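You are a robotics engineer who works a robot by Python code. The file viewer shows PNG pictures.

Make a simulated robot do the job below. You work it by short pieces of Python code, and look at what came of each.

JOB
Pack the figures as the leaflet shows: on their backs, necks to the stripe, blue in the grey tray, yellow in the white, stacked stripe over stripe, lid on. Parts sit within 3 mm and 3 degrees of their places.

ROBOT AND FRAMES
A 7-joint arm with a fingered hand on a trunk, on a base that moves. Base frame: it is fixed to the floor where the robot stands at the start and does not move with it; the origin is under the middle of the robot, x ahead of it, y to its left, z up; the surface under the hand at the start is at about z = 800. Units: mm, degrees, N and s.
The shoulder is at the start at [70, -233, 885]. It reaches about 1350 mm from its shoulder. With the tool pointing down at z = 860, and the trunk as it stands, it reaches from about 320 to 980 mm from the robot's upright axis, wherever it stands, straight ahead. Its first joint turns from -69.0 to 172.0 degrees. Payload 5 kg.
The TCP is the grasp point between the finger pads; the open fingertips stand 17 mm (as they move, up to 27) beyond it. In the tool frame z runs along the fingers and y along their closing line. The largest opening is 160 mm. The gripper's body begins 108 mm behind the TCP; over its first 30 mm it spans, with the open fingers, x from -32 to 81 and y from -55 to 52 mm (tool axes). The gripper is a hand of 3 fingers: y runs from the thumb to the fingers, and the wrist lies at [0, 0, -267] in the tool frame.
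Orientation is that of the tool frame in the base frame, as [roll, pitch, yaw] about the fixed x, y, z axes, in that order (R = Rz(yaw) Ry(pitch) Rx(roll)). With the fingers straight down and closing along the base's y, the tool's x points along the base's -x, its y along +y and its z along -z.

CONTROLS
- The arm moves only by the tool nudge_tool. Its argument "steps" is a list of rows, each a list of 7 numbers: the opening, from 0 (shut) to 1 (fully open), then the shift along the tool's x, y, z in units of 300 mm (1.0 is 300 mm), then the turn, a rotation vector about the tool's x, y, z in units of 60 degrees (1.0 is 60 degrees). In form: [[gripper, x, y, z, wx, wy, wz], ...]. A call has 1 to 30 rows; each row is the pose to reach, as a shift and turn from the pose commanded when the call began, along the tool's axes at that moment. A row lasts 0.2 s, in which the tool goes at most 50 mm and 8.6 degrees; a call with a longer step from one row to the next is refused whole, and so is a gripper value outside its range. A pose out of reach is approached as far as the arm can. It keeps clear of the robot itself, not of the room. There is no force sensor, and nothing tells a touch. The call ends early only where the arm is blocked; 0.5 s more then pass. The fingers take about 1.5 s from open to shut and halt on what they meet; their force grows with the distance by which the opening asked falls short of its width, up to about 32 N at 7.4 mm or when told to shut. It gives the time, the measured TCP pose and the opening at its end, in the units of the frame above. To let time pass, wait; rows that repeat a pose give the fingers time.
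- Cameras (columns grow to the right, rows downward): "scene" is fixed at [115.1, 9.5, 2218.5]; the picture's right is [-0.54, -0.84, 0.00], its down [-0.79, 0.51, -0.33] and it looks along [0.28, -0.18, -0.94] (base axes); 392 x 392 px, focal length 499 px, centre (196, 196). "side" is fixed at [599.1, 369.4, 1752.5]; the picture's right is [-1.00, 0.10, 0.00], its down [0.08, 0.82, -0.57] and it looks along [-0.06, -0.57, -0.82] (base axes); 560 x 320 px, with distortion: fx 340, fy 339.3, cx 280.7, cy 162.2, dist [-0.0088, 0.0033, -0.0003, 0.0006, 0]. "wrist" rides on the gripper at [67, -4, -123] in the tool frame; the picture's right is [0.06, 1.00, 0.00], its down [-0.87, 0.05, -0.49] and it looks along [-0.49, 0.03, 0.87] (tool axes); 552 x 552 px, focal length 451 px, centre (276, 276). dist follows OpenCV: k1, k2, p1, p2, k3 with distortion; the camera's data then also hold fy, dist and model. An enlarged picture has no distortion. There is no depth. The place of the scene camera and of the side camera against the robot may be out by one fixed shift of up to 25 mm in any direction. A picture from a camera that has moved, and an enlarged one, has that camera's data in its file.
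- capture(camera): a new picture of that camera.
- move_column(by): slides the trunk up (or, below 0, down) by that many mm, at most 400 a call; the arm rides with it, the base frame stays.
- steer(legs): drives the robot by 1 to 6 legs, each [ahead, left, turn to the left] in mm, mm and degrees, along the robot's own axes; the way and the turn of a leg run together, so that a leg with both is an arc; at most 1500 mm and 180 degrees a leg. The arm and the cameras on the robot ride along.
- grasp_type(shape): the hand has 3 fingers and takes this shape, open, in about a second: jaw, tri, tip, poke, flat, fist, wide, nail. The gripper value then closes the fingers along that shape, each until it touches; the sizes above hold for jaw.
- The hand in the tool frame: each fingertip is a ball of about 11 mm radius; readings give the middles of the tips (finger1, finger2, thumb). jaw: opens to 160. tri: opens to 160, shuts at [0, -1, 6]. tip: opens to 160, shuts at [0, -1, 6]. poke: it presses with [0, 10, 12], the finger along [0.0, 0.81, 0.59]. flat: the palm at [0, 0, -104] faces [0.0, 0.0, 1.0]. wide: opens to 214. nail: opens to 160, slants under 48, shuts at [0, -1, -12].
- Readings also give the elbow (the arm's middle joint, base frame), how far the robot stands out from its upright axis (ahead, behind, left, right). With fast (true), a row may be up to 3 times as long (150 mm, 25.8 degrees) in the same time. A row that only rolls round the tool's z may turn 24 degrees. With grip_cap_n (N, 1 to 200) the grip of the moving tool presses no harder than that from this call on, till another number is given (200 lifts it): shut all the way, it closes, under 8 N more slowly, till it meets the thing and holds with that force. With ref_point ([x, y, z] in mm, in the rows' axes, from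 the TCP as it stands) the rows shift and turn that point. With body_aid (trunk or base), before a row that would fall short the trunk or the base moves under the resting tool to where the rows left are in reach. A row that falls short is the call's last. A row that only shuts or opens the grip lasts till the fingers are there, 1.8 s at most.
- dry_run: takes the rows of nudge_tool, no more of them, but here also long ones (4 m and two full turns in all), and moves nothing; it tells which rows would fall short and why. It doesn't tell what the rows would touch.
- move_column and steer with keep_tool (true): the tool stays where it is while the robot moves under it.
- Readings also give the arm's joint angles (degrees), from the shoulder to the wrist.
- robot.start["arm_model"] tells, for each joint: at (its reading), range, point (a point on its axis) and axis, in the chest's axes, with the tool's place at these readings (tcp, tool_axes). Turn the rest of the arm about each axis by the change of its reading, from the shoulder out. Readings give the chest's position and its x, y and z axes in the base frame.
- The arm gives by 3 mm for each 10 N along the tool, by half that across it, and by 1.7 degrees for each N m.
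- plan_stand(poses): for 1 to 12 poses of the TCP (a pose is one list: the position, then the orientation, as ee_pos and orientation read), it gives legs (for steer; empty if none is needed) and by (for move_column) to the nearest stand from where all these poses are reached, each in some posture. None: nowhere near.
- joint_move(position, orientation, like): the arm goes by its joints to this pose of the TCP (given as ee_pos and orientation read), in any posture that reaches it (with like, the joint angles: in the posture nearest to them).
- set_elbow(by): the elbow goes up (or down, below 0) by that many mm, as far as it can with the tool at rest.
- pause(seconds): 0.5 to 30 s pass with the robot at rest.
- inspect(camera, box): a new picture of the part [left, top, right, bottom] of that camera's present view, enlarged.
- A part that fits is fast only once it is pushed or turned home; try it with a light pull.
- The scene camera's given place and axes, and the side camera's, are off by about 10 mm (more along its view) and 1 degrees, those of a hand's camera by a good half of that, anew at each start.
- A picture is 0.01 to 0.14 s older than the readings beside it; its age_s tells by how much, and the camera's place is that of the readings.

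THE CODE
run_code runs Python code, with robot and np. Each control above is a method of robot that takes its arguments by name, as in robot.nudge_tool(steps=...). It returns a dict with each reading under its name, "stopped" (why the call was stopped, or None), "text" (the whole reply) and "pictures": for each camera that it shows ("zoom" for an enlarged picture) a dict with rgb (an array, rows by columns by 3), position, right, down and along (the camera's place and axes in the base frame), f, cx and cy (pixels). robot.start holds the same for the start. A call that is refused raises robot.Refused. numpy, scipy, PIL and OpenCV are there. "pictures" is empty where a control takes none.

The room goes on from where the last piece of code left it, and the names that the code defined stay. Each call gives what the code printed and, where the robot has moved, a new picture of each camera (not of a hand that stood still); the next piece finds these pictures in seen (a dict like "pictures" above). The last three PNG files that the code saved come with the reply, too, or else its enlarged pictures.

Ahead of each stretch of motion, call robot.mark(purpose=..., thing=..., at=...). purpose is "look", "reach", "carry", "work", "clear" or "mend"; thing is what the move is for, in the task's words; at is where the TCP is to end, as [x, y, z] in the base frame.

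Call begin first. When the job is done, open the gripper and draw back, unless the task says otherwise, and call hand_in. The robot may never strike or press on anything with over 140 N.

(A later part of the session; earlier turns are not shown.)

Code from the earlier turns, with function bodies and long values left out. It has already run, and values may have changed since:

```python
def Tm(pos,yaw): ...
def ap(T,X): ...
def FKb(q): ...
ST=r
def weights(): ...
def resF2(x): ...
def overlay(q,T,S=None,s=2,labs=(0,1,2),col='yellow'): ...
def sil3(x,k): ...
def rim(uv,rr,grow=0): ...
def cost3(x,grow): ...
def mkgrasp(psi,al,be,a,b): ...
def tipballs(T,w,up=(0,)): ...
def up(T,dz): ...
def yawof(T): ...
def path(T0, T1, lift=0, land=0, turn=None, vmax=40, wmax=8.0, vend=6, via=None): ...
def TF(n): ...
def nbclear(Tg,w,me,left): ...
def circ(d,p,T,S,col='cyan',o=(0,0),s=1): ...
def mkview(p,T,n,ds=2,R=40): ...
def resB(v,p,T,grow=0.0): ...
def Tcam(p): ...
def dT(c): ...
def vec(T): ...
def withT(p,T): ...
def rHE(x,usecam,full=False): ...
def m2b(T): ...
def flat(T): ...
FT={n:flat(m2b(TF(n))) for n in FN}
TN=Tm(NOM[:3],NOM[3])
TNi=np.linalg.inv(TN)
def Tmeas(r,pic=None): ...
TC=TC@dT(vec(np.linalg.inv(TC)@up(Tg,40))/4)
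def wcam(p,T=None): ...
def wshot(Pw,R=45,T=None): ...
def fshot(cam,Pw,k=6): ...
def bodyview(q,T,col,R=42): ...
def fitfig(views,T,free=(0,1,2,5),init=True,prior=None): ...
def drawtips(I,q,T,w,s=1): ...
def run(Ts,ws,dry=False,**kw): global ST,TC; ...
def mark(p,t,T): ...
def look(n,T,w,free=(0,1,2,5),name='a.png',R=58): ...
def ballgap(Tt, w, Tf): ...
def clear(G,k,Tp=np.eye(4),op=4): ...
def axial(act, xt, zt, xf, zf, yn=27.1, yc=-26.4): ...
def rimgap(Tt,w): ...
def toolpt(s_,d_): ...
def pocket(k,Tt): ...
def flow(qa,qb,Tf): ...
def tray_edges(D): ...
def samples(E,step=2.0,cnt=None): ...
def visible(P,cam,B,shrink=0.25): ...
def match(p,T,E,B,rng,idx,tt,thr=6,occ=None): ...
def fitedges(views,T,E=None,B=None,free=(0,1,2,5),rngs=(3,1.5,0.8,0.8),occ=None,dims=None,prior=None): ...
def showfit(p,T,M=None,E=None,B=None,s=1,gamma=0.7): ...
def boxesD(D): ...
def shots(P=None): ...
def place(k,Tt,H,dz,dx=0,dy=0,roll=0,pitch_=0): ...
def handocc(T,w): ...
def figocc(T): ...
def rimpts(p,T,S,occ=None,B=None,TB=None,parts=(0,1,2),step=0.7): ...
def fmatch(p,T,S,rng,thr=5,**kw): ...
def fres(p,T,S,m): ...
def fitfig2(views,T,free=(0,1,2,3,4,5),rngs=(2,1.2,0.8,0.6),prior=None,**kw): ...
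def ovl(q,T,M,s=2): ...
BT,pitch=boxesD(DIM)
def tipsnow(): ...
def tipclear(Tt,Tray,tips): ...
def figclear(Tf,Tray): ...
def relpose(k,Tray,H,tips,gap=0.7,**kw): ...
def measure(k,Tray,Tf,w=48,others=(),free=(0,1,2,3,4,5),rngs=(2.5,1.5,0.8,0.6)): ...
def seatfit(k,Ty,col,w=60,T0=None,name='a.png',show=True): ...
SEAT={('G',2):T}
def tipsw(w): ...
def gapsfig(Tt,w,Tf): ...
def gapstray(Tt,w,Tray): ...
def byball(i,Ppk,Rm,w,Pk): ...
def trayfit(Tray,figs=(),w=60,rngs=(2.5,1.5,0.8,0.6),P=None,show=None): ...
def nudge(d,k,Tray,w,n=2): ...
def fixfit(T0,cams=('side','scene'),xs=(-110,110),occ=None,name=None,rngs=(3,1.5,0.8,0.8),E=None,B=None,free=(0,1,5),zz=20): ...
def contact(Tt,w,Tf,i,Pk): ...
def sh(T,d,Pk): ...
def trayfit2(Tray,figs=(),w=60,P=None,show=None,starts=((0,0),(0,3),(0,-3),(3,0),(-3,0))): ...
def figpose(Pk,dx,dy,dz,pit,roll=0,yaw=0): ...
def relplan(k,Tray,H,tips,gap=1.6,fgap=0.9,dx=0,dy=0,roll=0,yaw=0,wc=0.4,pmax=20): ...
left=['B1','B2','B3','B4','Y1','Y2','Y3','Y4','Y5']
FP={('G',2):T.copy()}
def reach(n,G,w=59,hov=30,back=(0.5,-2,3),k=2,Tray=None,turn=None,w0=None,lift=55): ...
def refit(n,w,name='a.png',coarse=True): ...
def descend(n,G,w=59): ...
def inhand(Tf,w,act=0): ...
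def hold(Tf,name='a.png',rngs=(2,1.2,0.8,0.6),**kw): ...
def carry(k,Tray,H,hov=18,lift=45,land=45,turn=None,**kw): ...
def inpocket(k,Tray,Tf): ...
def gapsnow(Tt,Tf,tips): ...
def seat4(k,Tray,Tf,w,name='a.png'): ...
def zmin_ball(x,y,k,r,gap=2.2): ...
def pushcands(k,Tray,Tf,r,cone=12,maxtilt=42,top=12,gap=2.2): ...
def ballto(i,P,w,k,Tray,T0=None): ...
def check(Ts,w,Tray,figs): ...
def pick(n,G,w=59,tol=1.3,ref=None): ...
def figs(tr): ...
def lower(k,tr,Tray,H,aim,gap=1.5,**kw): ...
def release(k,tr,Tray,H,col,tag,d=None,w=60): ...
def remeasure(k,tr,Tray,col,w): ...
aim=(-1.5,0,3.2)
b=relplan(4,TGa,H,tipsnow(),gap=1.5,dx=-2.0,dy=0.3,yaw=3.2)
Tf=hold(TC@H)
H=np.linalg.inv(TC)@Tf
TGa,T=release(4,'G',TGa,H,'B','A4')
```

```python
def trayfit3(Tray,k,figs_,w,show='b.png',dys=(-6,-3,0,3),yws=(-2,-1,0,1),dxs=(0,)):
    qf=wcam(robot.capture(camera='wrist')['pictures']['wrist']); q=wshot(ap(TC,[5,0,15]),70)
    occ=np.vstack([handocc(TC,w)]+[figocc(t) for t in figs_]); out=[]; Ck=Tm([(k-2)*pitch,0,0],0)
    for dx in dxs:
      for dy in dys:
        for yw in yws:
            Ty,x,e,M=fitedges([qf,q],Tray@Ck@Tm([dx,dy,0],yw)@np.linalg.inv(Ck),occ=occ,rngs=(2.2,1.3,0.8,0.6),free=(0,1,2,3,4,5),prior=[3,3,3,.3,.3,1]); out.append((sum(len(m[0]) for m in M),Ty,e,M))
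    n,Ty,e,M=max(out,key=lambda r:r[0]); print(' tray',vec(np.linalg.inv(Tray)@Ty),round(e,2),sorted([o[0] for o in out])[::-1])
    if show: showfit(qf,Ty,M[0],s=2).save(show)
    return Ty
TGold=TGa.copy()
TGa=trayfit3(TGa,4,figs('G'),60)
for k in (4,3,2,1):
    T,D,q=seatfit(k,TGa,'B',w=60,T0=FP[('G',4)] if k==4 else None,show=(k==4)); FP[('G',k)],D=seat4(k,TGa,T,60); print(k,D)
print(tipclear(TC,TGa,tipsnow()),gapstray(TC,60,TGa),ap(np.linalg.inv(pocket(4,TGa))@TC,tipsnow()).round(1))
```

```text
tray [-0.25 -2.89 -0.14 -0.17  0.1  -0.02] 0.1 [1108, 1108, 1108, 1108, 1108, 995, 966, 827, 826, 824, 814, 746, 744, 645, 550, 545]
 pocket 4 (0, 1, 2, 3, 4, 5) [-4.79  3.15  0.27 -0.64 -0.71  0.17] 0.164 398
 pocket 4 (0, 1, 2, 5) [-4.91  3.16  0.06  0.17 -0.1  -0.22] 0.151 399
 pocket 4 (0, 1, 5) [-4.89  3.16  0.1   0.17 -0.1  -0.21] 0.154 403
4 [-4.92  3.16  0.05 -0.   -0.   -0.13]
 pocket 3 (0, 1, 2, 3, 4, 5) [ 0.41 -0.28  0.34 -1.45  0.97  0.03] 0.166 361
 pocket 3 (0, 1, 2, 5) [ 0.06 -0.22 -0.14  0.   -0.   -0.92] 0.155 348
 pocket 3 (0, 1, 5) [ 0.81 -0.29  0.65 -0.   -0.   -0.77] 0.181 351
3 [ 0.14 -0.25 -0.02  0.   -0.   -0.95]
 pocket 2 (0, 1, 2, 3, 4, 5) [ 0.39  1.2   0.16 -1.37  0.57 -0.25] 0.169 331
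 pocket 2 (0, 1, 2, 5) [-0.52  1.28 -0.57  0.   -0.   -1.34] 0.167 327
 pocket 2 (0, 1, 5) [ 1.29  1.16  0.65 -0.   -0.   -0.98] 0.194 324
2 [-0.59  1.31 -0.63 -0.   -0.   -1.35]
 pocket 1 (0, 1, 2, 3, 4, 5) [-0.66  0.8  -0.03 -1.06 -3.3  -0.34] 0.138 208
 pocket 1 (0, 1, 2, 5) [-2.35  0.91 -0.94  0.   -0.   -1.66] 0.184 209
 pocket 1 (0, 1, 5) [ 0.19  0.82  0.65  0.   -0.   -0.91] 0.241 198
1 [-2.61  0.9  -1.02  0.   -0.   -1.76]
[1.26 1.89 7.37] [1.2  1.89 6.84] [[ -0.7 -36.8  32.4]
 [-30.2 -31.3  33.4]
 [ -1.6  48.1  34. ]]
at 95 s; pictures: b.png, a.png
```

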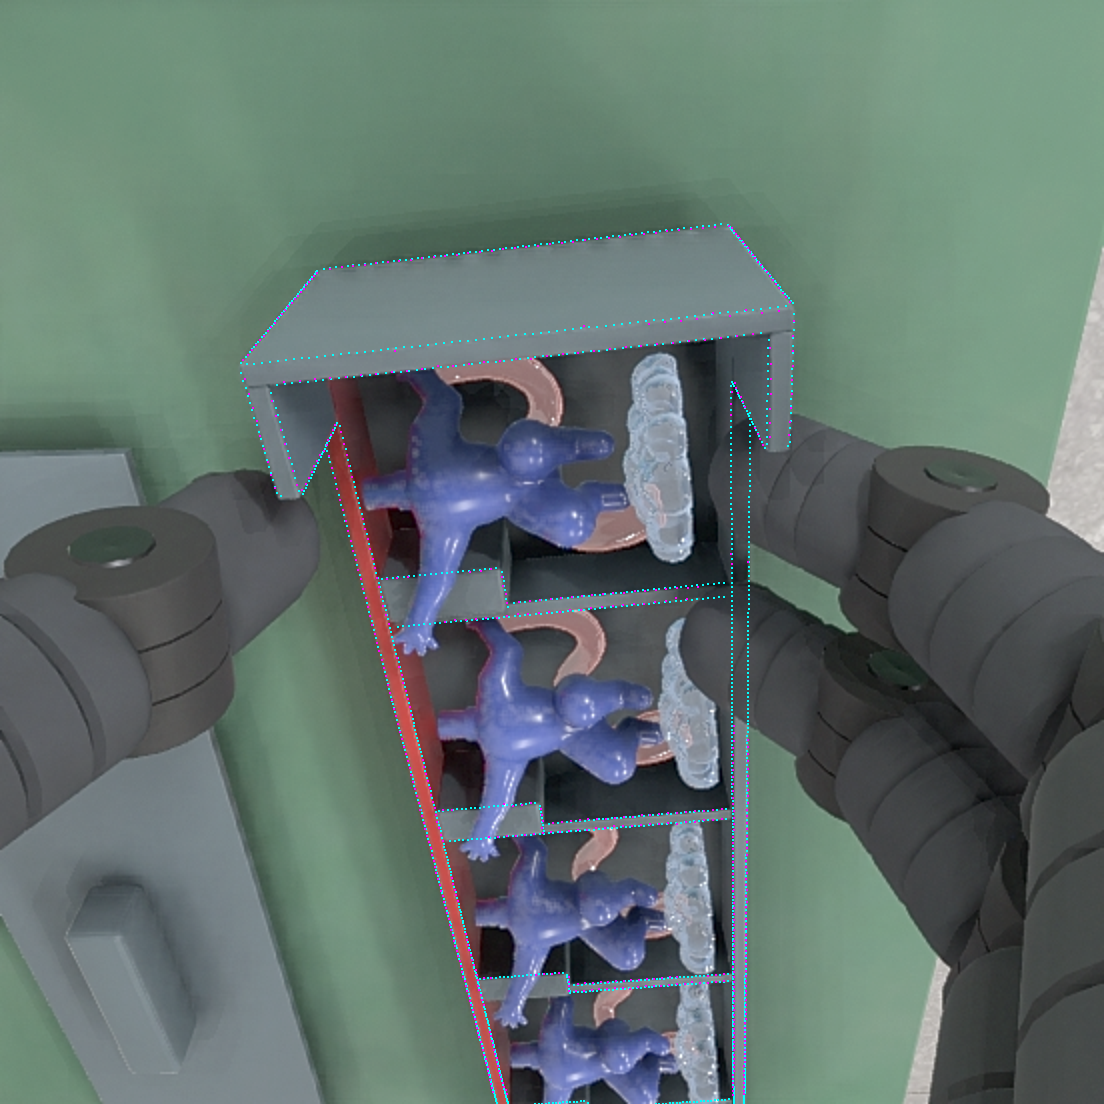

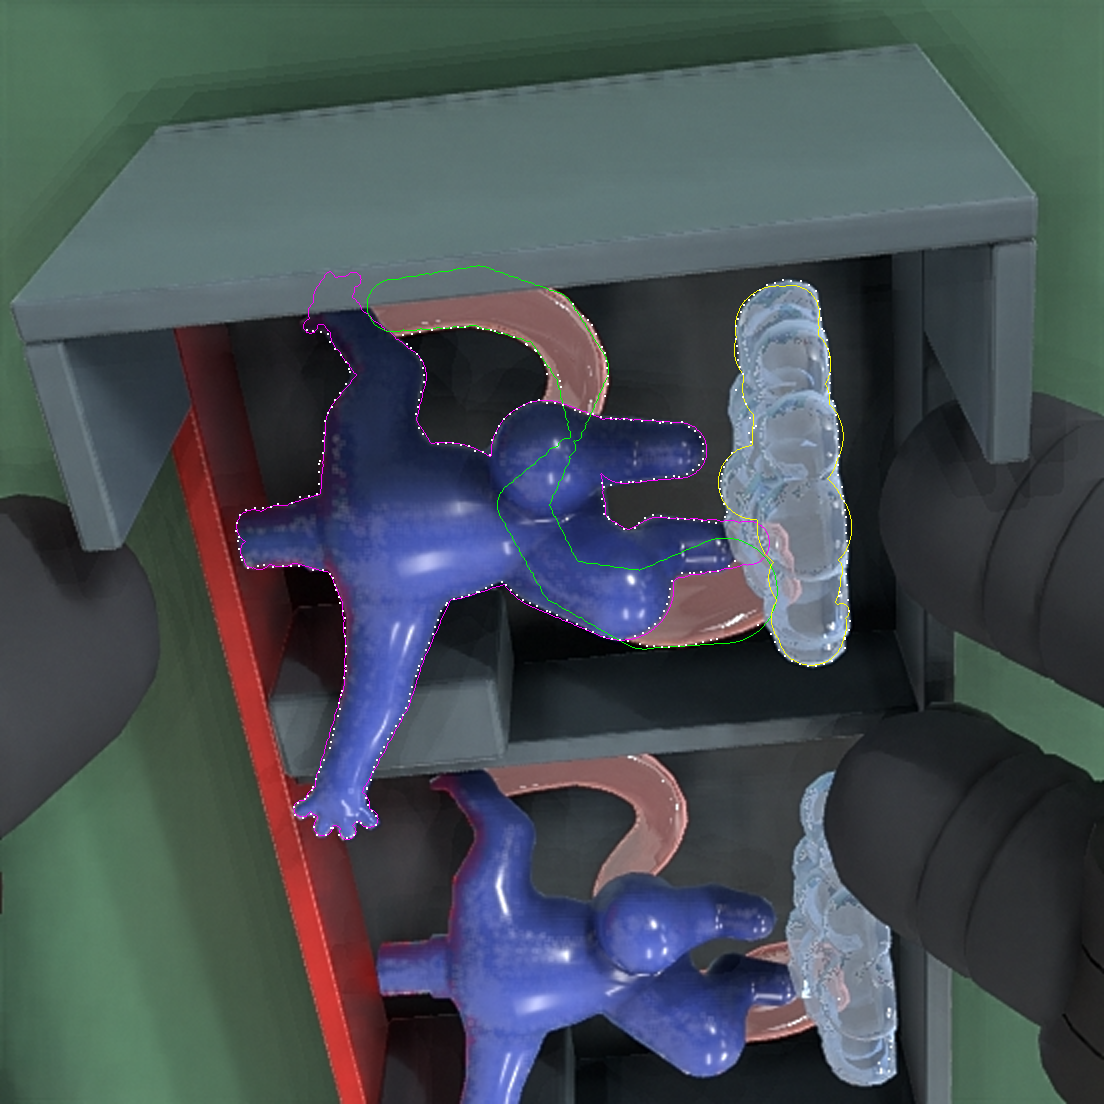

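```python
for k in (1,2): FP[('G',k)]=pocket(k,TGa)@Tm([*SEAT[('G',k)][:2],0],0)@TN
T=FP[('G',4)]
c12=pushcands(4,TGa,T,12,top=12,gap=2.6); c11=pushcands(4,TGa,T,11,top=8,gap=2.6)
```

```text
error now [-4.92  3.16 -0.13]
0.54 ball [-18.    5.   35.9] u [ 4.97 -3.08] left [ 0.05  0.08 -0.14] n [ 0.72 -0.52 -0.46] da 4 p [-9.4 -1.2 30.4]
0.69 ball [-19.    4.   35.6] u [ 5.   -3.03] left [0.08 0.19 0.34] n [ 0.77 -0.46 -0.44] da 0 p [-9.7 -1.5 30.3]
0.69 ball [-18.    3.   36.6] u [ 5.1  -2.87] left [0.18 0.32 0.07] n [ 0.75 -0.41 -0.52] da 0 p [-9.1 -2.  30.3]
0.69 ball [-17.   4.  37.] u [ 5.01 -2.98] left [ 0.1   0.17 -0.18] n [ 0.69 -0.48 -0.55] da 4 p [-8.8 -1.7 30.4]
0.8 ball [-17.    5.   37.3] u [ 4.8  -3.34] left [-0.12 -0.12  0.32] n [ 0.66 -0.52 -0.54] da 4 p [-9.1 -1.2 30.8]
0.82 ball [-16.    6.   37.4] u [ 4.73 -3.44] left [-0.19 -0.26 -0.02] n [ 0.6  -0.58 -0.55] da 8 p [-8.8 -0.9 30.8]
0.84 ball [-17.    5.   35.9] u [ 4.79 -3.34] left [-0.13 -0.11  0.4 ] n [ 0.69 -0.54 -0.48] da 4 p [-8.7 -1.5 30.1]
0.9 ball [-17.    6.   36.1] u [ 4.57 -3.6 ] left [-0.34 -0.44 -0.1 ] n [ 0.66 -0.52 -0.55] da 0 p [-9.1 -0.2 29.6]
0.9 ball [-19.    3.   35.2] u [ 5.17 -2.63] left [ 0.25  0.51 -0.27] n [ 0.8  -0.41 -0.43] da 0 p [-9.4 -1.9 30. ]
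0.91 ball [-16.    5.   37.2] u [ 4.9  -3.12] left [-0.01  0.02 -0.37] n [ 0.63 -0.54 -0.56] da 8 p [-8.5 -1.5 30.4]
1.02 ball [-20.    2.   34.7] u [ 5.2  -2.61] left [0.28 0.6  0.23] n [ 0.85 -0.35 -0.4 ] da -4 p [-9.8 -2.1 29.9]
1.05 ball [-18.    4.   35.6] u [ 4.82 -3.22] left [-0.11  0.05  0.69] n [ 0.75 -0.48 -0.46] da 0 p [-9.  -1.7 30.1]
error now [-4.92  3.16 -0.13]
0.61 ball [-18.    3.   34.1] u [ 5.1  -2.87] left [0.18 0.32 0.07] n [ 0.8  -0.45 -0.4 ] da 0 p [-9.2 -1.9 29.7]
0.66 ball [-18.    3.   35.5] u [ 5.09 -2.87] left [0.18 0.32 0.07] n [ 0.77 -0.43 -0.47] da 0 p [-9.5 -1.7 30.3]
0.73 ball [-17.    4.   35.9] u [ 5.01 -2.97] left [ 0.1   0.18 -0.26] n [ 0.71 -0.5  -0.5 ] da 4 p [-9.2 -1.4 30.4]
0.84 ball [-18.    4.   34.5] u [ 4.88 -3.13] left [-0.04 -0.01 -0.43] n [ 0.77 -0.43 -0.48] da -4 p [-9.6 -0.7 29.2]
0.86 ball [-19.    3.   34.1] u [ 5.17 -2.63] left [ 0.25  0.51 -0.27] n [ 0.82 -0.42 -0.38] da 0 p [-9.9 -1.7 30. ]
1.01 ball [-19.    2.   33.6] u [ 5.11 -2.78] left [0.18 0.47 0.47] n [ 0.86 -0.37 -0.36] da -4 p [-9.6 -2.1 29.6]
1.06 ball [-16.    5.   36.1] u [ 4.88 -3.08] left [-0.03  0.04 -0.53] n [ 0.65 -0.56 -0.51] da 8 p [-8.9 -1.2 30.5]
1.1 ball [-19.   2.  35.] u [ 5.1  -2.78] left [0.17 0.47 0.53] n [ 0.83 -0.36 -0.43] da -4 p [-9.9 -2.  30.2]
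at 95 s; pictures: none, as the robot has not moved
```

```python
w=60
P0=ap(np.linalg.inv(pocket(4,TGa))@TC,tipsw(w))[2]; print(P0)
pts=(P0+[-0.3,0,4],P0+[-3,-4,12],(-12,28,51),(-20,11,49),(-21.8,6.2,42),(-21.5,5.8,36.2),(-19,4.2,35.8),(-17,3,35.8),(-14.8,1.7,35.8))
Ts=[ballto(2,p,w,4,TGa) for p in pts]
check(Ts,w,TGa,figs('G'))
mark('work','blue figure (centre it in its pocket)',Ts[-1])
assert min(gapstray(t,w,TGa).min() for t in Ts)>1.4
run(Ts,w)
TGa=trayfit2(TGa,figs('G'),w)
T,D,q=seatfit(4,TGa,'B',w=w); T,D=seat4(4,TGa,T,w); FP[('G',4)]=T; print(D,gapsfig(TC,w,T),gapstray(TC,w,TGa))
```

```text
[-1.75 47.26 33.97]
[[115.0, -36.0, 36.0], [86.0, -32.0, 37.0], [114.0, 47.0, 38.0]] tray [1.9 5.9 7.1] figs [ 3.2  7.6 11.7]
[[112.0, -40.0, 44.0], [83.0, -36.0, 45.0], [111.0, 43.0, 46.0]] tray [ 5.6 13.9  6.8] figs [10.7 12.6 15.6]
[[105.0, -56.0, 49.0], [76.0, -51.0, 50.0], [104.0, 28.0, 51.0]] tray [20.5 23.3 12.2] figs [26.4 22.3 10.1]
[[97.0, -73.0, 47.0], [68.0, -68.0, 48.0], [96.0, 11.0, 49.0]] tray [36.2 32.8 15.7] figs [42.4 33.9  8.3]
[[95.0, -78.0, 40.0], [66.0, -73.0, 41.0], [94.0, 6.0, 42.0]] tray [36.9 32.9  8.9] figs [45.5 36.1  6. ]
[[96.0, -78.0, 35.0], [66.0, -73.0, 36.0], [95.0, 6.0, 36.0]] tray [35.2 30.8  3.2] figs [44.9 35.5  3.1]
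[[98.0, -80.0, 34.0], [69.0, -75.0, 35.0], [97.0, 4.0, 36.0]] tray [36.6 32.2  3.3] figs [46.1 37.3  0.6]
[[100.0, -81.0, 34.0], [71.0, -76.0, 35.0], [99.0, 3.0, 36.0]] tray [37.7 33.3  3.7] figs [47.1 38.6 -1.4]
[[102.0, -82.0, 34.0], [73.0, -77.0, 35.0], [101.0, 2.0, 36.0]] tray [39.  34.5  4.6] figs [48.2 40.  -3.6]
t 97.3 pos [604.2, -38.6, 844.9] err [-2.9  2.3 -2.2] [ 0.05  0.11 -0.47] w 59.6 tips [[14.2, 40.1, 5.5], [-15.4, 40.0, 5.6], [0.5, -42.2, 4.8]] q [98, 13, -110, 116, -68, -2, 25] stop None
 tray [ 1.14 -0.69  0.14  0.1  -0.02 -0.19] 0.05 [1209, 983, 896, 1207, 1022]
 pocket 4 (0, 1, 2, 3, 4, 5) [-2.97  2.03  0.84 -0.34 -0.62  2.9 ] 0.125 316
 pocket 4 (0, 1, 2, 5) [-2.98  2.01  0.81 -0.    0.    2.84] 0.144 316
 pocket 4 (0, 1, 5) [-3.04  2.07  0.65 -0.    0.    2.84] 0.123 318
[-3.    2.01  0.78 -0.   -0.    2.87] [45.67 49.91 -0.6 ] [37.93 33.57  3.77]
at 97 s; pictures: scene, wrist, side, a.png
```

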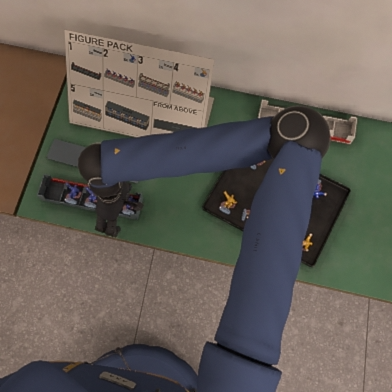

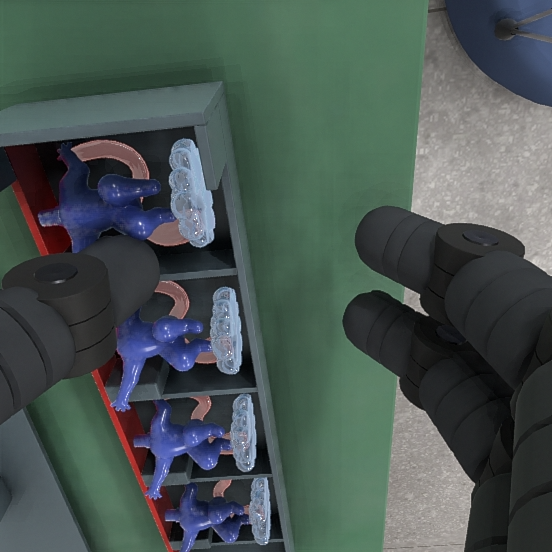

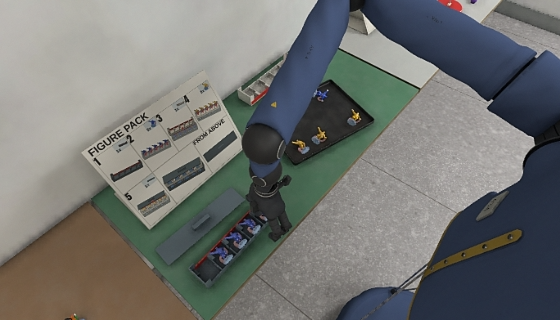

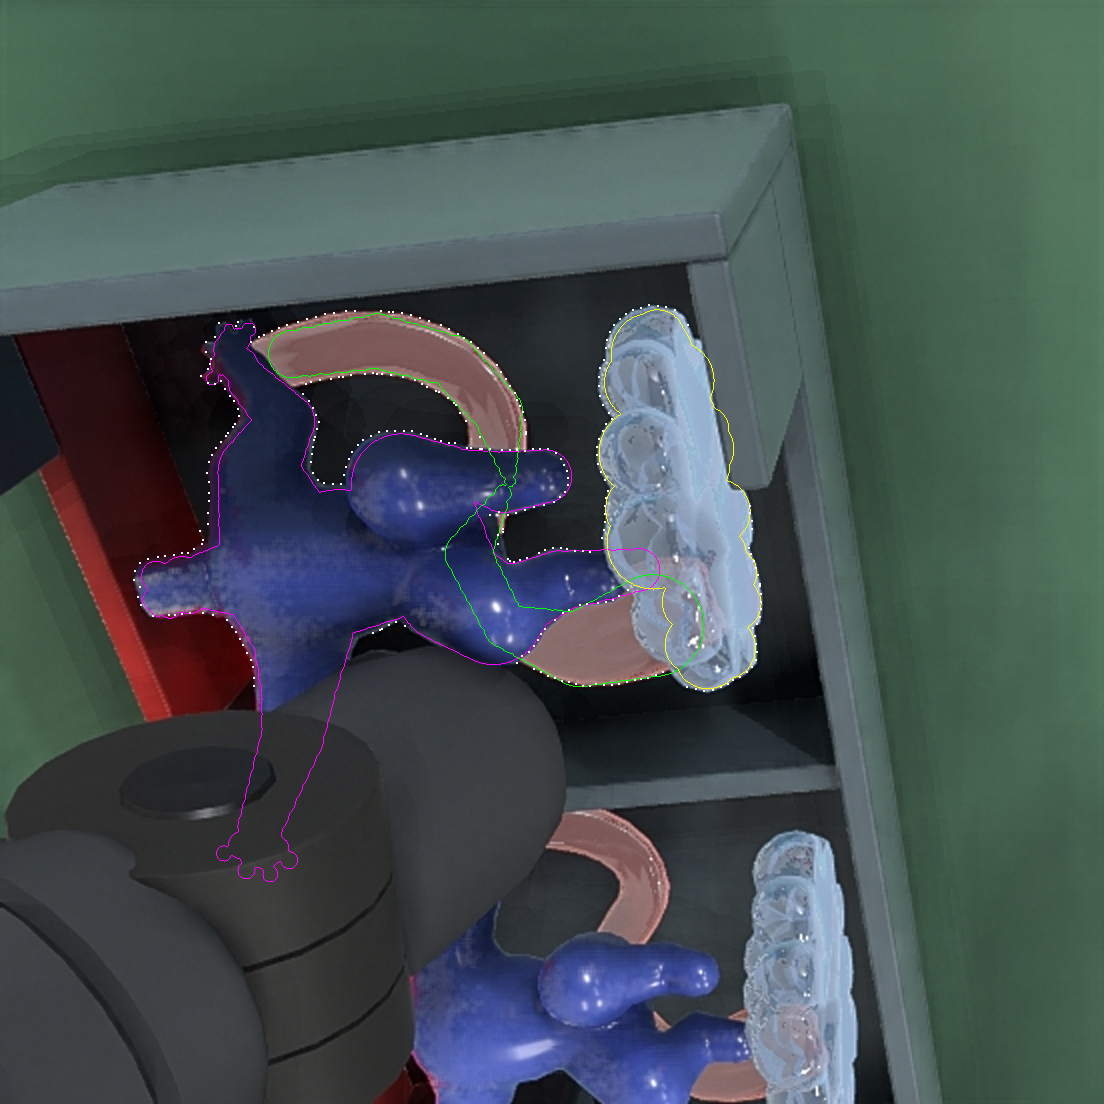

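```python
COF=np.array([4.2,-6.5])
c12=pushcands(4,TGa,T,12,top=14,gap=2.6,cone=14)
print(ap(np.linalg.inv(pocket(4,TGa))@TC,tipsw(w))[2],contact(TC,w,T,2,pocket(4,TGa)))
```

```text
error now [-3.    2.01  2.87]
0.83 ball [-33.   33.   35.7] u [ 3.97 -0.87] left [-0.4  -0.22 -0.15] n [ 0.59 -0.76 -0.27] da 9 p [-25.9  23.9  32.4]
0.85 ball [-34.   31.   37.1] u [ 3.9  -0.63] left [-0.52 -0.05 -0.31] n [ 0.68 -0.62 -0.39] da 0 p [-25.8  23.6  32.4]
0.87 ball [-36.   29.   35.6] u [ 4.   -1.05] left [-0.28 -0.33  0.01] n [ 0.84 -0.46 -0.27] da -14 p [-25.9  23.4  32.3]
0.91 ball [-36.   30.   35.7] u [ 3.94 -0.65] left [-0.48 -0.08 -0.27] n [ 0.81 -0.52 -0.27] da -9 p [-26.3  23.8  32.5]
0.95 ball [-36.  29.  37.] u [ 4.02 -1.12] left [-0.23 -0.39  0.09] n [ 0.82 -0.45 -0.37] da -14 p [-26.2  23.6  32.5]
0.96 ball [-31.   34.   35.8] u [ 3.89 -1.17] left [-0.52 -0.4  -0.09] n [ 0.59 -0.73 -0.34] da 5 p [-23.9  25.2  31.7]
1.02 ball [-31.   34.   37.2] u [ 3.9  -1.12] left [-0.54 -0.38 -0.12] n [ 0.57 -0.7  -0.43] da 5 p [-24.2  25.6  32. ]
1.25 ball [-35.   31.   35.7] u [ 3.96 -1.69] left [-0.04 -0.69  0.65] n [ 0.75 -0.61 -0.27] da -5 p [-26.   23.7  32.4]
1.28 ball [-32.   34.   35.7] u [ 3.84 -1.88] left [-0.25 -0.83  0.6 ] n [ 0.64 -0.7  -0.32] da 0 p [-24.3  25.6  31.9]
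1.3 ball [-30.   34.   37.4] u [ 3.82 -0.78] left [-0.72 -0.12 -0.36] n [ 0.51 -0.73 -0.47] da 9 p [-23.9  25.3  31.8]
1.36 ball [-32.   33.   37.1] u [ 3.81 -0.39] left [-0.69  0.12 -0.45] n [ 0.52 -0.77 -0.39] da 14 p [-25.8  23.8  32.5]
1.46 ball [-34.   32.   35.7] u [ 3.65 -0.03] left [-0.92  0.4  -0.61] n [ 0.67 -0.69 -0.28] da 5 p [-25.9  23.8  32.4]
1.54 ball [-34.   32.   37.1] u [3.65 0.  ] left [-0.93  0.42 -0.62] n [ 0.65 -0.66 -0.37] da 5 p [-26.2  24.   32.6]
1.69 ball [-31.   35.   35.7] u [ 3.62 -0.2 ] left [-1.08  0.33 -0.62] n [ 0.56 -0.77 -0.31] da 9 p [-24.3  25.8  31.9]
[-15.94   2.78  35.62] (np.float64(-0.6039301055091038), array([-6.9 , -2.38, 29.64]), array([ 0.75, -0.43, -0.5 ]))
at 97 s; pictures: none, as the robot has not moved
```

```python
pts=((-17.5,3.8,39),(-20,7,48),(-30,24,51),(-36.5,35,47),(-36.5,35,39),(-35.5,34,35.9),(-33.7,32.2,35.8),(-32.3,30.9,35.8),(-30.3,30.4,35.8))
Ts=[ballto(2,p,w,4,TGa) for p in pts]
check(Ts,w,TGa,figs('G'))
mark('work','blue figure (centre it in its pocket)',Ts[-1])
assert min(gapstray(t,w,TGa).min() for t in Ts)>2.4
run(Ts,w)
TGa,T=remeasure(4,'G',TGa,'B',w)
```

```text
[[100.0, -80.0, 38.0], [70.0, -75.0, 39.0], [99.0, 4.0, 39.0]] tray [38.  33.9  6.5] figs [45.4 39.6  2.7]
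[[97.0, -77.0, 47.0], [68.0, -72.0, 48.0], [96.0, 7.0, 48.0]] tray [39.1 35.5 14.8] figs [44.7 38.5  7.6]
[[87.0, -60.0, 50.0], [58.0, -55.0, 51.0], [86.0, 24.0, 51.0]] tray [27.9 25.6 17.8] figs [33.8 24.1  6.5]
[[81.0, -49.0, 46.0], [51.0, -44.0, 47.0], [80.0, 35.0, 47.0]] tray [18.1 16.9 14.5] figs [21.1 12.9  9.1]
[[81.0, -49.0, 38.0], [51.0, -44.0, 39.0], [80.0, 35.0, 39.0]] tray [11.6  9.6  6.5] figs [17.3  9.   4.7]
[[82.0, -50.0, 35.0], [52.0, -45.0, 35.0], [81.0, 34.0, 36.0]] tray [10.1  7.5  3.4] figs [17.6  9.   2.4]
[[84.0, -52.0, 34.0], [54.0, -47.0, 35.0], [82.0, 32.0, 36.0]] tray [11.4  8.5  3.3] figs [19.9 10.7 -0.1]
[[85.0, -53.0, 34.0], [56.0, -48.0, 35.0], [84.0, 31.0, 36.0]] tray [12.4  9.4  3.3] figs [21.5 12.1 -1.9]
[[87.0, -53.0, 34.0], [58.0, -48.0, 35.0], [86.0, 30.0, 36.0]] tray [12.8  9.7  2.8] figs [22.7 12.2 -3.4]
t 99.4 pos [635.7, -48.4, 845.2] err [-1.   2.3 -2.3] [ 0.05  0.11 -0.47] w 59.6 tips [[14.2, 40.1, 5.5], [-15.4, 40.0, 5.6], [0.5, -42.2, 4.8]] q [99, 12, -110, 112, -68, 0, 22] stop None
 tray [ 0.13 -0.23  0.58 -0.17 -0.07 -0.  ] 0.06 [1325]
 pocket 4 (0, 1, 2, 3, 4, 5) [-0.83  0.28 -0.05 -0.3  -0.27  2.69] 0.149 438
 pocket 4 (0, 1, 2, 5) [-0.83  0.26 -0.07  0.    0.    2.65] 0.155 440
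 pocket 4 (0, 1, 5) [-0.67  0.16  0.65  0.    0.    2.73] 0.156 449
 centre [-0.83  0.28 -0.13  0.   -0.    2.66] gaps [22.63 41.37 -0.66] [12.23  9.08  2.19]
at 99 s; pictures: scene, wrist, side, a.png
```

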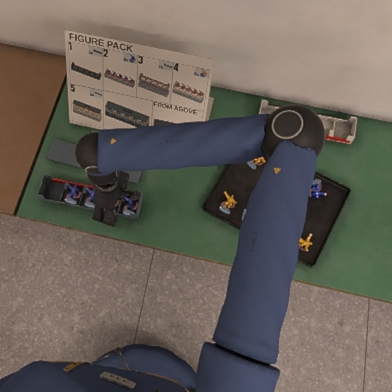

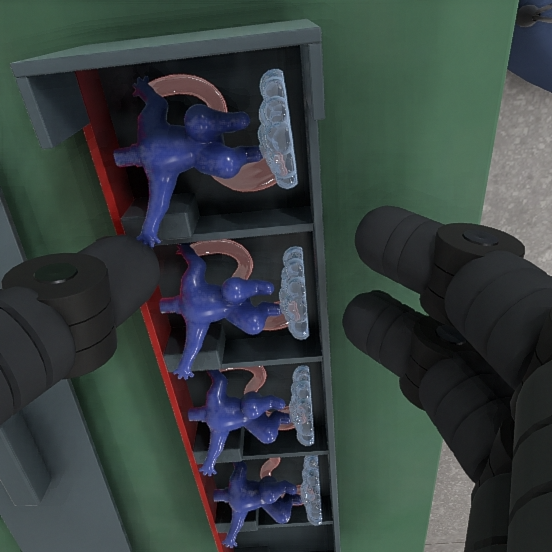

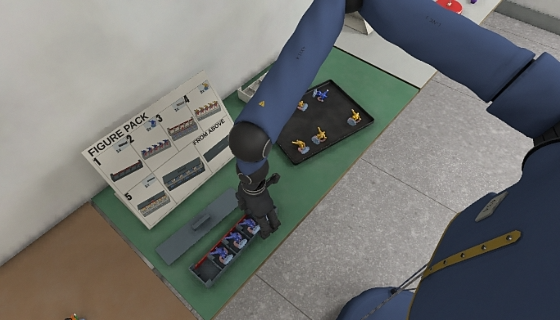

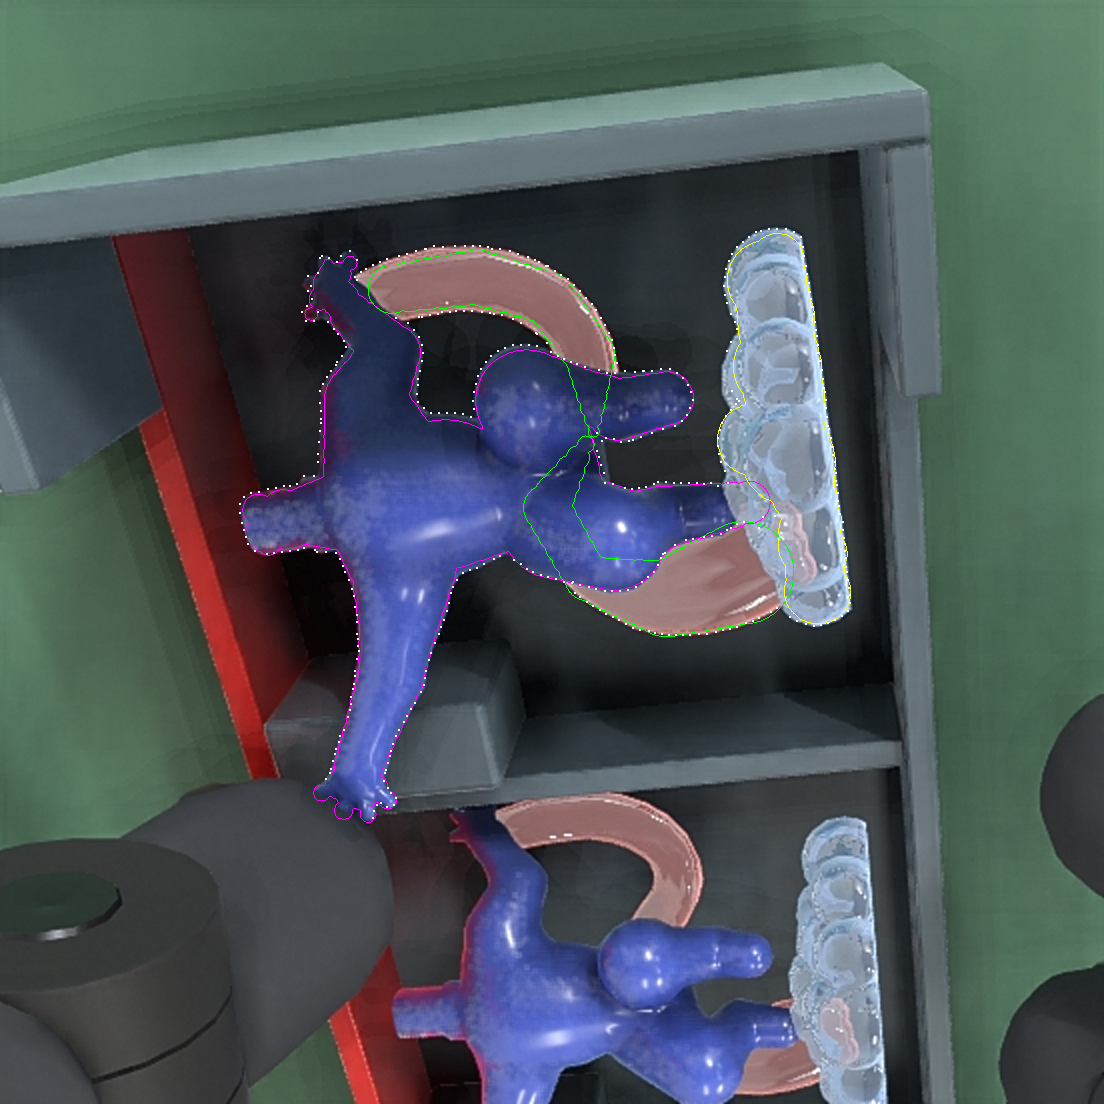

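```python
Pk=pocket(4,TGa); T0=TC.copy()
run([sh(T0,d,Pk) for d in ((1.1,0.25,0.3),(2.15,0.5,0.6))],w)
TGa,T=remeasure(4,'G',TGa,'B',w)
```

```text
t 100.1 pos [633.7, -50.8, 845.5] err [-1.8  1.8 -2.5] [ 0.05  0.11 -0.47] w 59.6 tips [[14.2, 40.1, 5.5], [-15.4, 40.0, 5.6], [0.5, -42.2, 4.8]] q [99, 12, -110, 112, -68, 0, 22] stop None
 tray [-0.3   0.24 -0.57  0.06  0.02  0.  ] 0.06 [1352]
 pocket 4 (0, 1, 2, 3, 4, 5) [ 0.32 -0.03 -0.06 -0.68  0.55  1.03] 0.13 439
 pocket 4 (0, 1, 2, 5) [ 0.3  -0.05 -0.14  0.   -0.    0.79] 0.153 443
 pocket 4 (0, 1, 5) [ 0.47 -0.17  0.65 -0.   -0.    0.8 ] 0.157 449
 centre [ 0.29 -0.04 -0.16  0.   -0.    0.79] gaps [21.77 40.07 -0.63] [12.73  9.77  3.08]
at 100 s; pictures: scene, wrist, side, a.png
```

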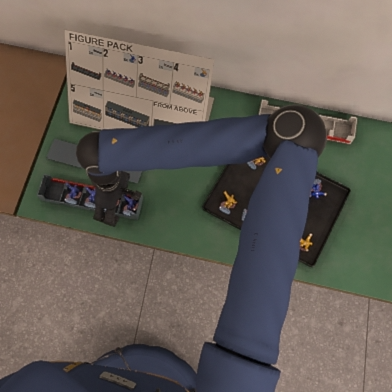

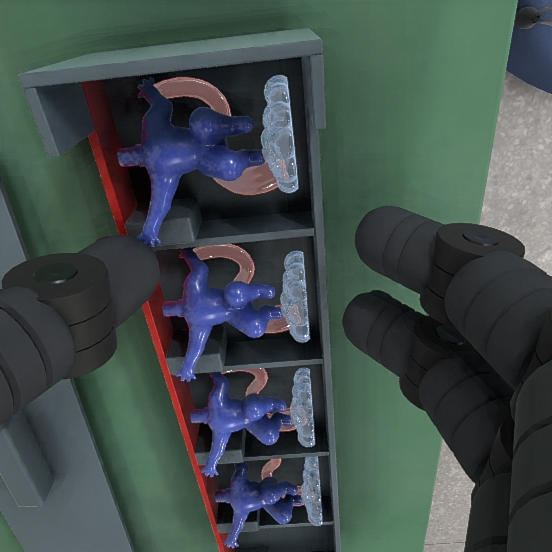

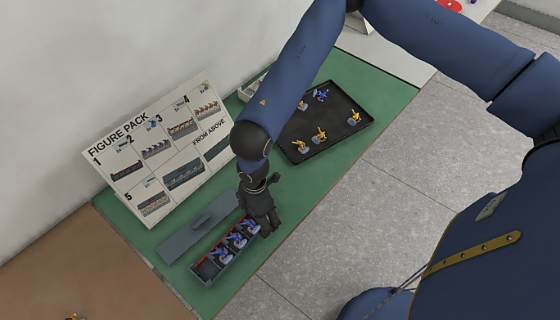

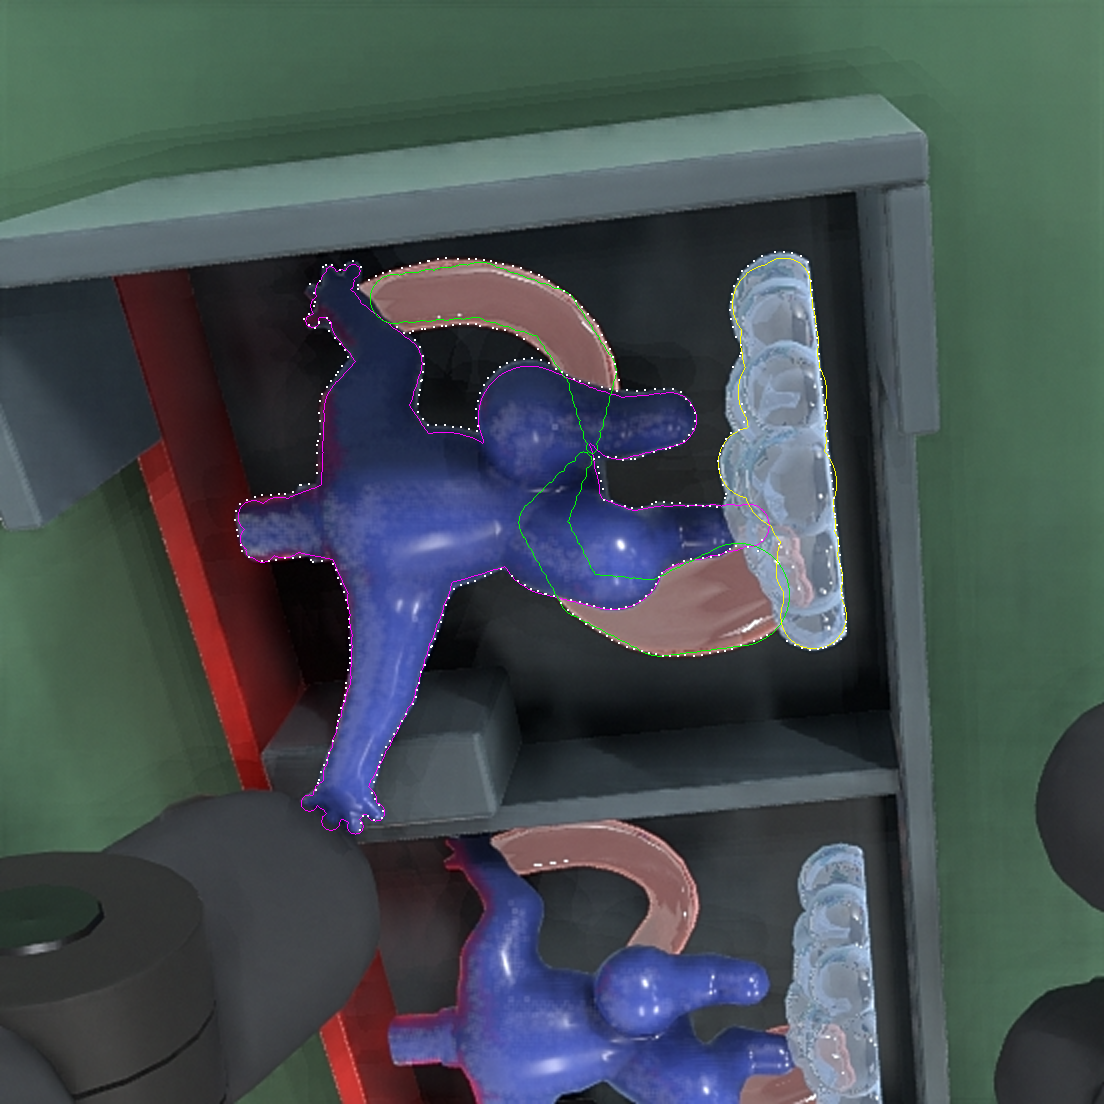

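```python
left.remove('B4')
GB=axial(-1,2.8,18.4,3.0,29.2)
reach('B1',GB,back=(-1.8,1.8,2.5),k=4,lift=60)
Tf,out=refit('B1',59); FT['B1']=Tf
Tg=Tf@TNi@GB['T']; print(min([(gapsfig(Tg,59,FT[m]).min().round(1),m) for m in left if m!='B1']),rimgap(Tg,59).min())
```

```text
t 105.6 pos [360.1, -558.0, 861.8] err [0.5 1.  0.4] [ 0.25 -0.27 -0.2 ] w 59.6 tips [[14.2, 40.1, 5.5], [-15.4, 40.0, 5.6], [0.5, -42.2, 4.8]] q [102, 63, -114, 105, -68, -2, 109] stop None
 coarse [ 0.73 -1.11 -0.14] 0.2
  (0, 1, 2, 3, 4, 5) [ 0.17 -1.53 -1.74  0.43 -0.73 -0.35] 0.173 435
  (0, 1, 5) [ 0.74 -1.2   0.    0.    0.   -0.18] 0.212 445
  (0, 1, 2, 5) [ 0.06 -1.62 -1.64  0.    0.   -0.29] 0.169 438
(np.float64(28.7), 'Y2') 7.236310085121939
at 106 s; pictures: scene, wrist, side, a.png
```

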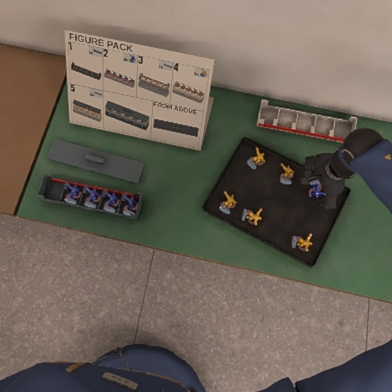

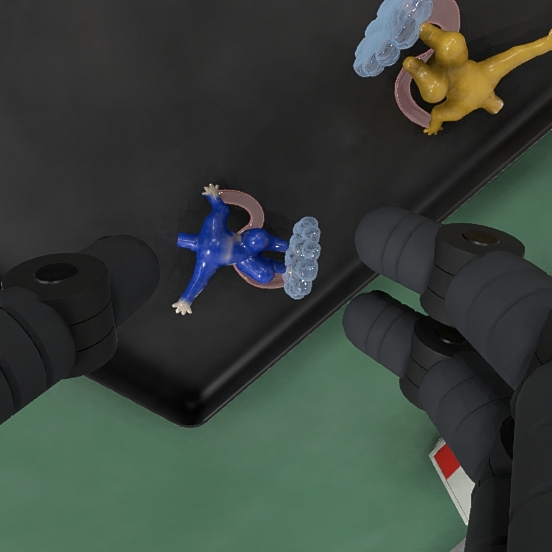

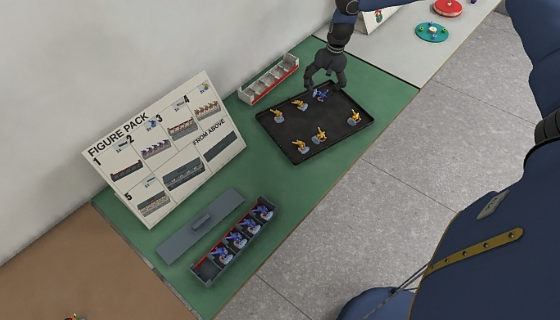

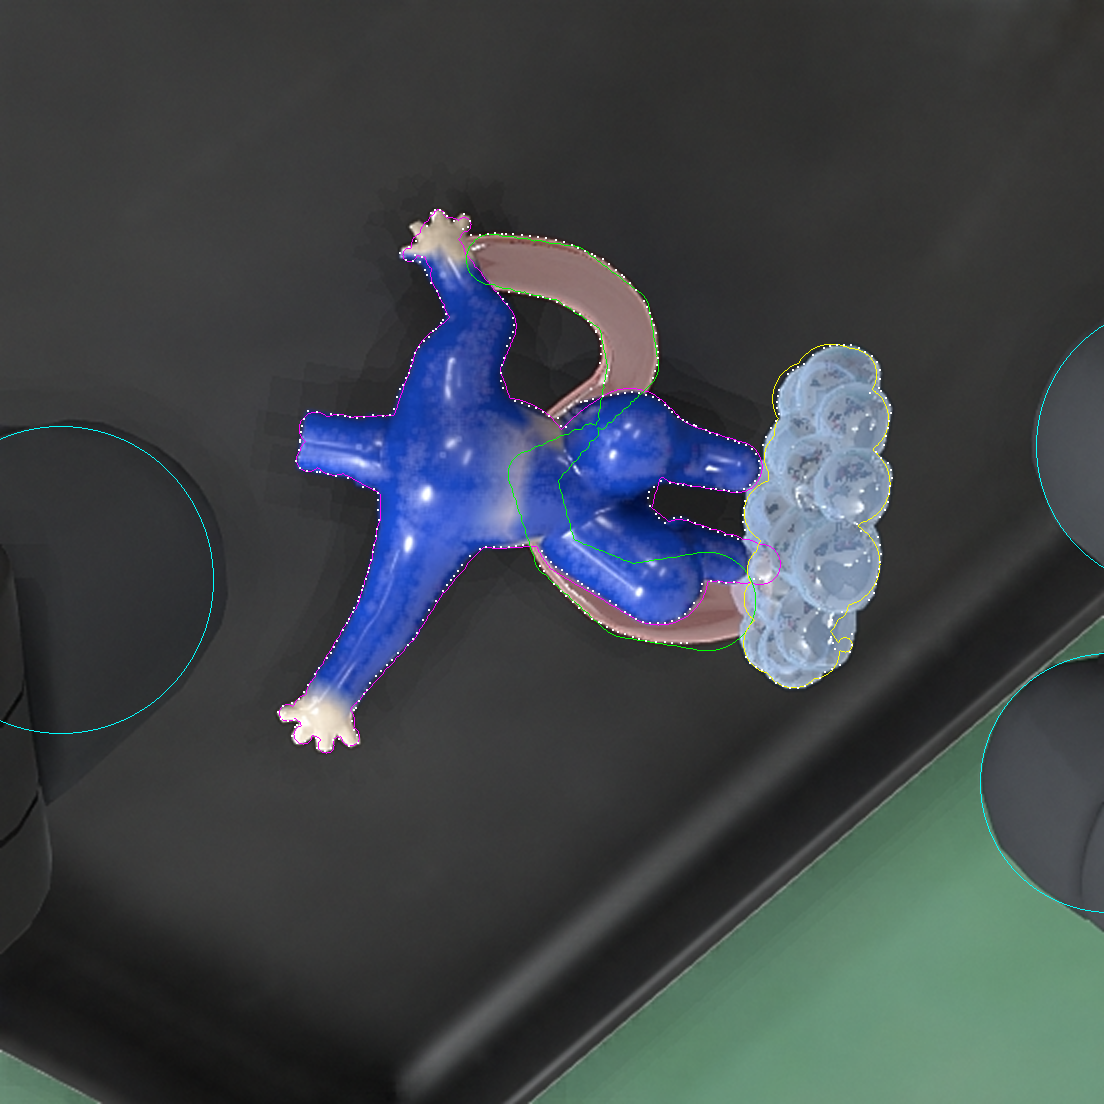

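```python
def pick(n,G,w=59,tol=0.9):
    descend(n,G,w)
    for it in range(2):
        Tf,out=refit(n,w,coarse=False); FT[n]=Tf; P=(inhand(Tf,w)+inhand(out[(0,1,2,3,4,5)],w))/2
        P0=ap(G['T'],tipsw(w)); e=(P-P0)[:,[0,2]].mean(0)
        if abs(e).max()<=tol: break
        print('off by',e.round(1))
        if it==1 or abs(e).max()>3: return None
        run([Tf@TNi@G['T']],w)
    run([TC.copy()]*2,45,grip_cap_n=2.5)
    return hold(Tf@Tm([0,-0.8,0.2],0))
Tf=pick('B1',GB)
```

```text
t 107.3 pos [360.2, -559.2, 830.5] err [-0.8  0.8  0.7] [ 0.25 -0.21 -0.58] w 59.4 tips [[14.2, 40.1, 5.5], [-15.4, 40.0, 5.6], [0.5, -42.2, 4.8]] q [99, 63, -114, 104, -65, -3, 108] stop None
  (0, 1, 2, 3, 4, 5) [ 0.38 -0.02 -0.24 -0.57 -0.7   0.04] 0.19 427
  (0, 1, 5) [ 0.36  0.19  0.    0.    0.   -0.38] 0.198 420
  (0, 1, 2, 5) [ 0.25  0.13 -0.23  0.    0.   -0.39] 0.194 420
 tips in figure frame [[33.0, -34.1, 29.9], [3.6, -40.3, 29.9], [1.7, 41.6, 18.2]]
 tips in figure frame [[32.8, -34.5, 29.1], [3.4, -40.4, 29.4], [2.0, 41.7, 18.6]]
t 108.6 pos [360.2, -559.2, 830.6] err [-0.8  0.8  0.8] [ 0.25 -0.21 -0.58] w 49.1 tips [[15.3, 33.3, 6.3], [-14.9, 34.9, 5.8], [0.5, -36.1, 4.1]] q [99, 63, -114, 104, -65, -3, 108] stop None
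 held: change [-0.12 -0.2  -0.62  0.42 -1.4  -1.06] 0.166 366
 tips in figure frame [[32.7, -26.7, 28.7], [3.8, -35.0, 29.7], [2.2, 38.1, 19.2]]
at 109 s; pictures: scene, wrist, side, a.png
```

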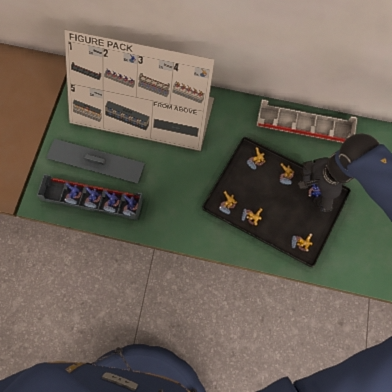

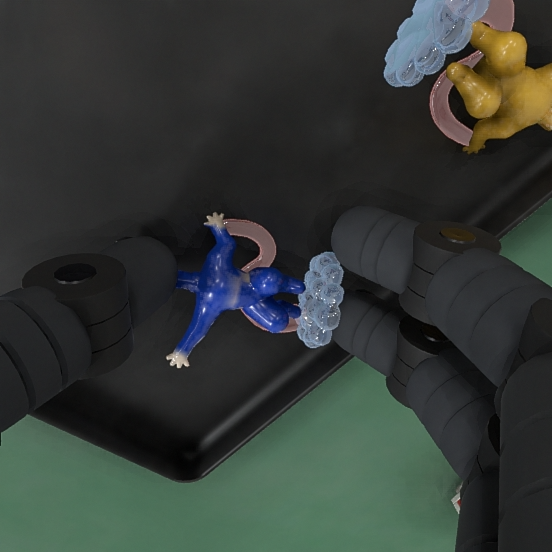

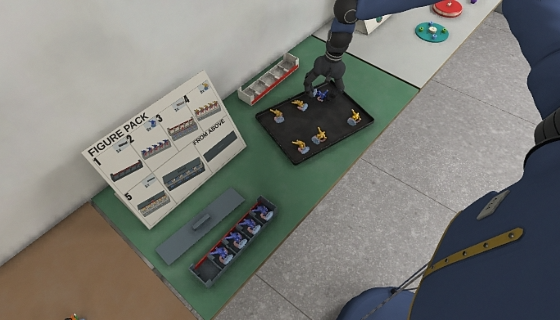

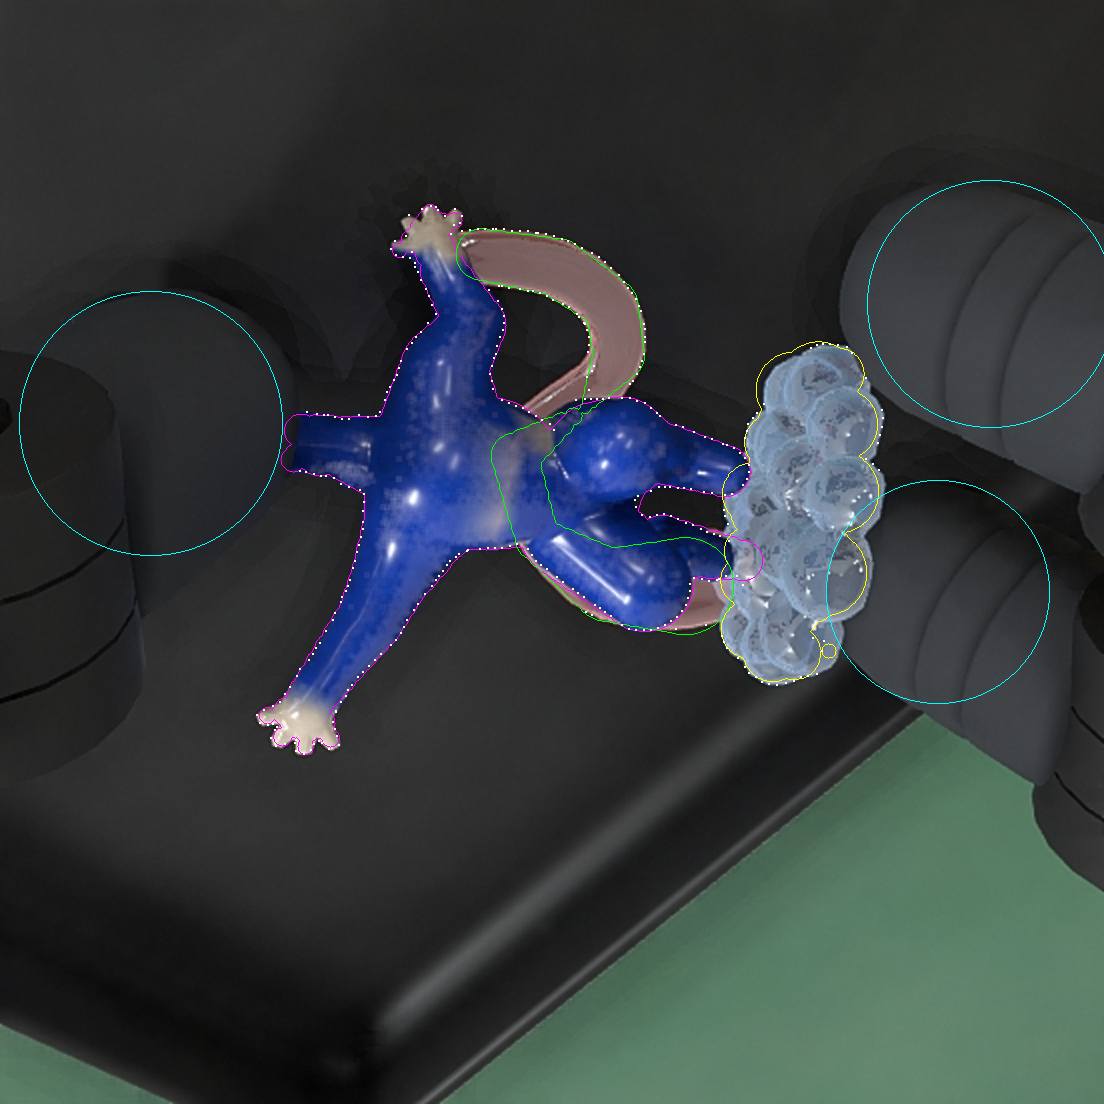

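```python
H=np.linalg.inv(TC)@Tf
aim=(0.3,0,0.3)
b=relplan(0,TGa,H,tipsnow(),gap=2.0,dx=aim[0],dy=aim[1],yaw=aim[2]); print(np.round(b[:4],1),tipclear(b[4],TGa,tipsnow()),tipclear(up(b[4],10),TGa,tipsnow()))
mark('carry','blue figure',b[4])
T0=TC.copy(); run([up(T0,d) for d in (2,6,12)],45)
Tf=hold(TC@H); H=np.linalg.inv(TC)@Tf
```

```text
[12.5  6.   8.5 10.1] [5.62 5.2  2.03] [15.6   5.16  1.98]
t 109.6 pos [360.4, -557.4, 842.1] err [-0.6  2.6  0.3] [ 0.25 -0.21 -0.58] w 48.7 tips [[15.4, 32.5, 5.7], [-14.9, 34.9, 5.8], [0.5, -36.1, 4.1]] q [100, 63, -114, 104, -66, -3, 109] stop None
 held: change [-0.15 -0.07 -0.19  0.59 -0.12 -0.24] 0.172 384
 tips in figure frame [[32.8, -25.7, 28.9], [4.2, -34.8, 30.2], [2.2, 38.2, 18.9]]
at 110 s; pictures: scene, wrist, side, a.png
```

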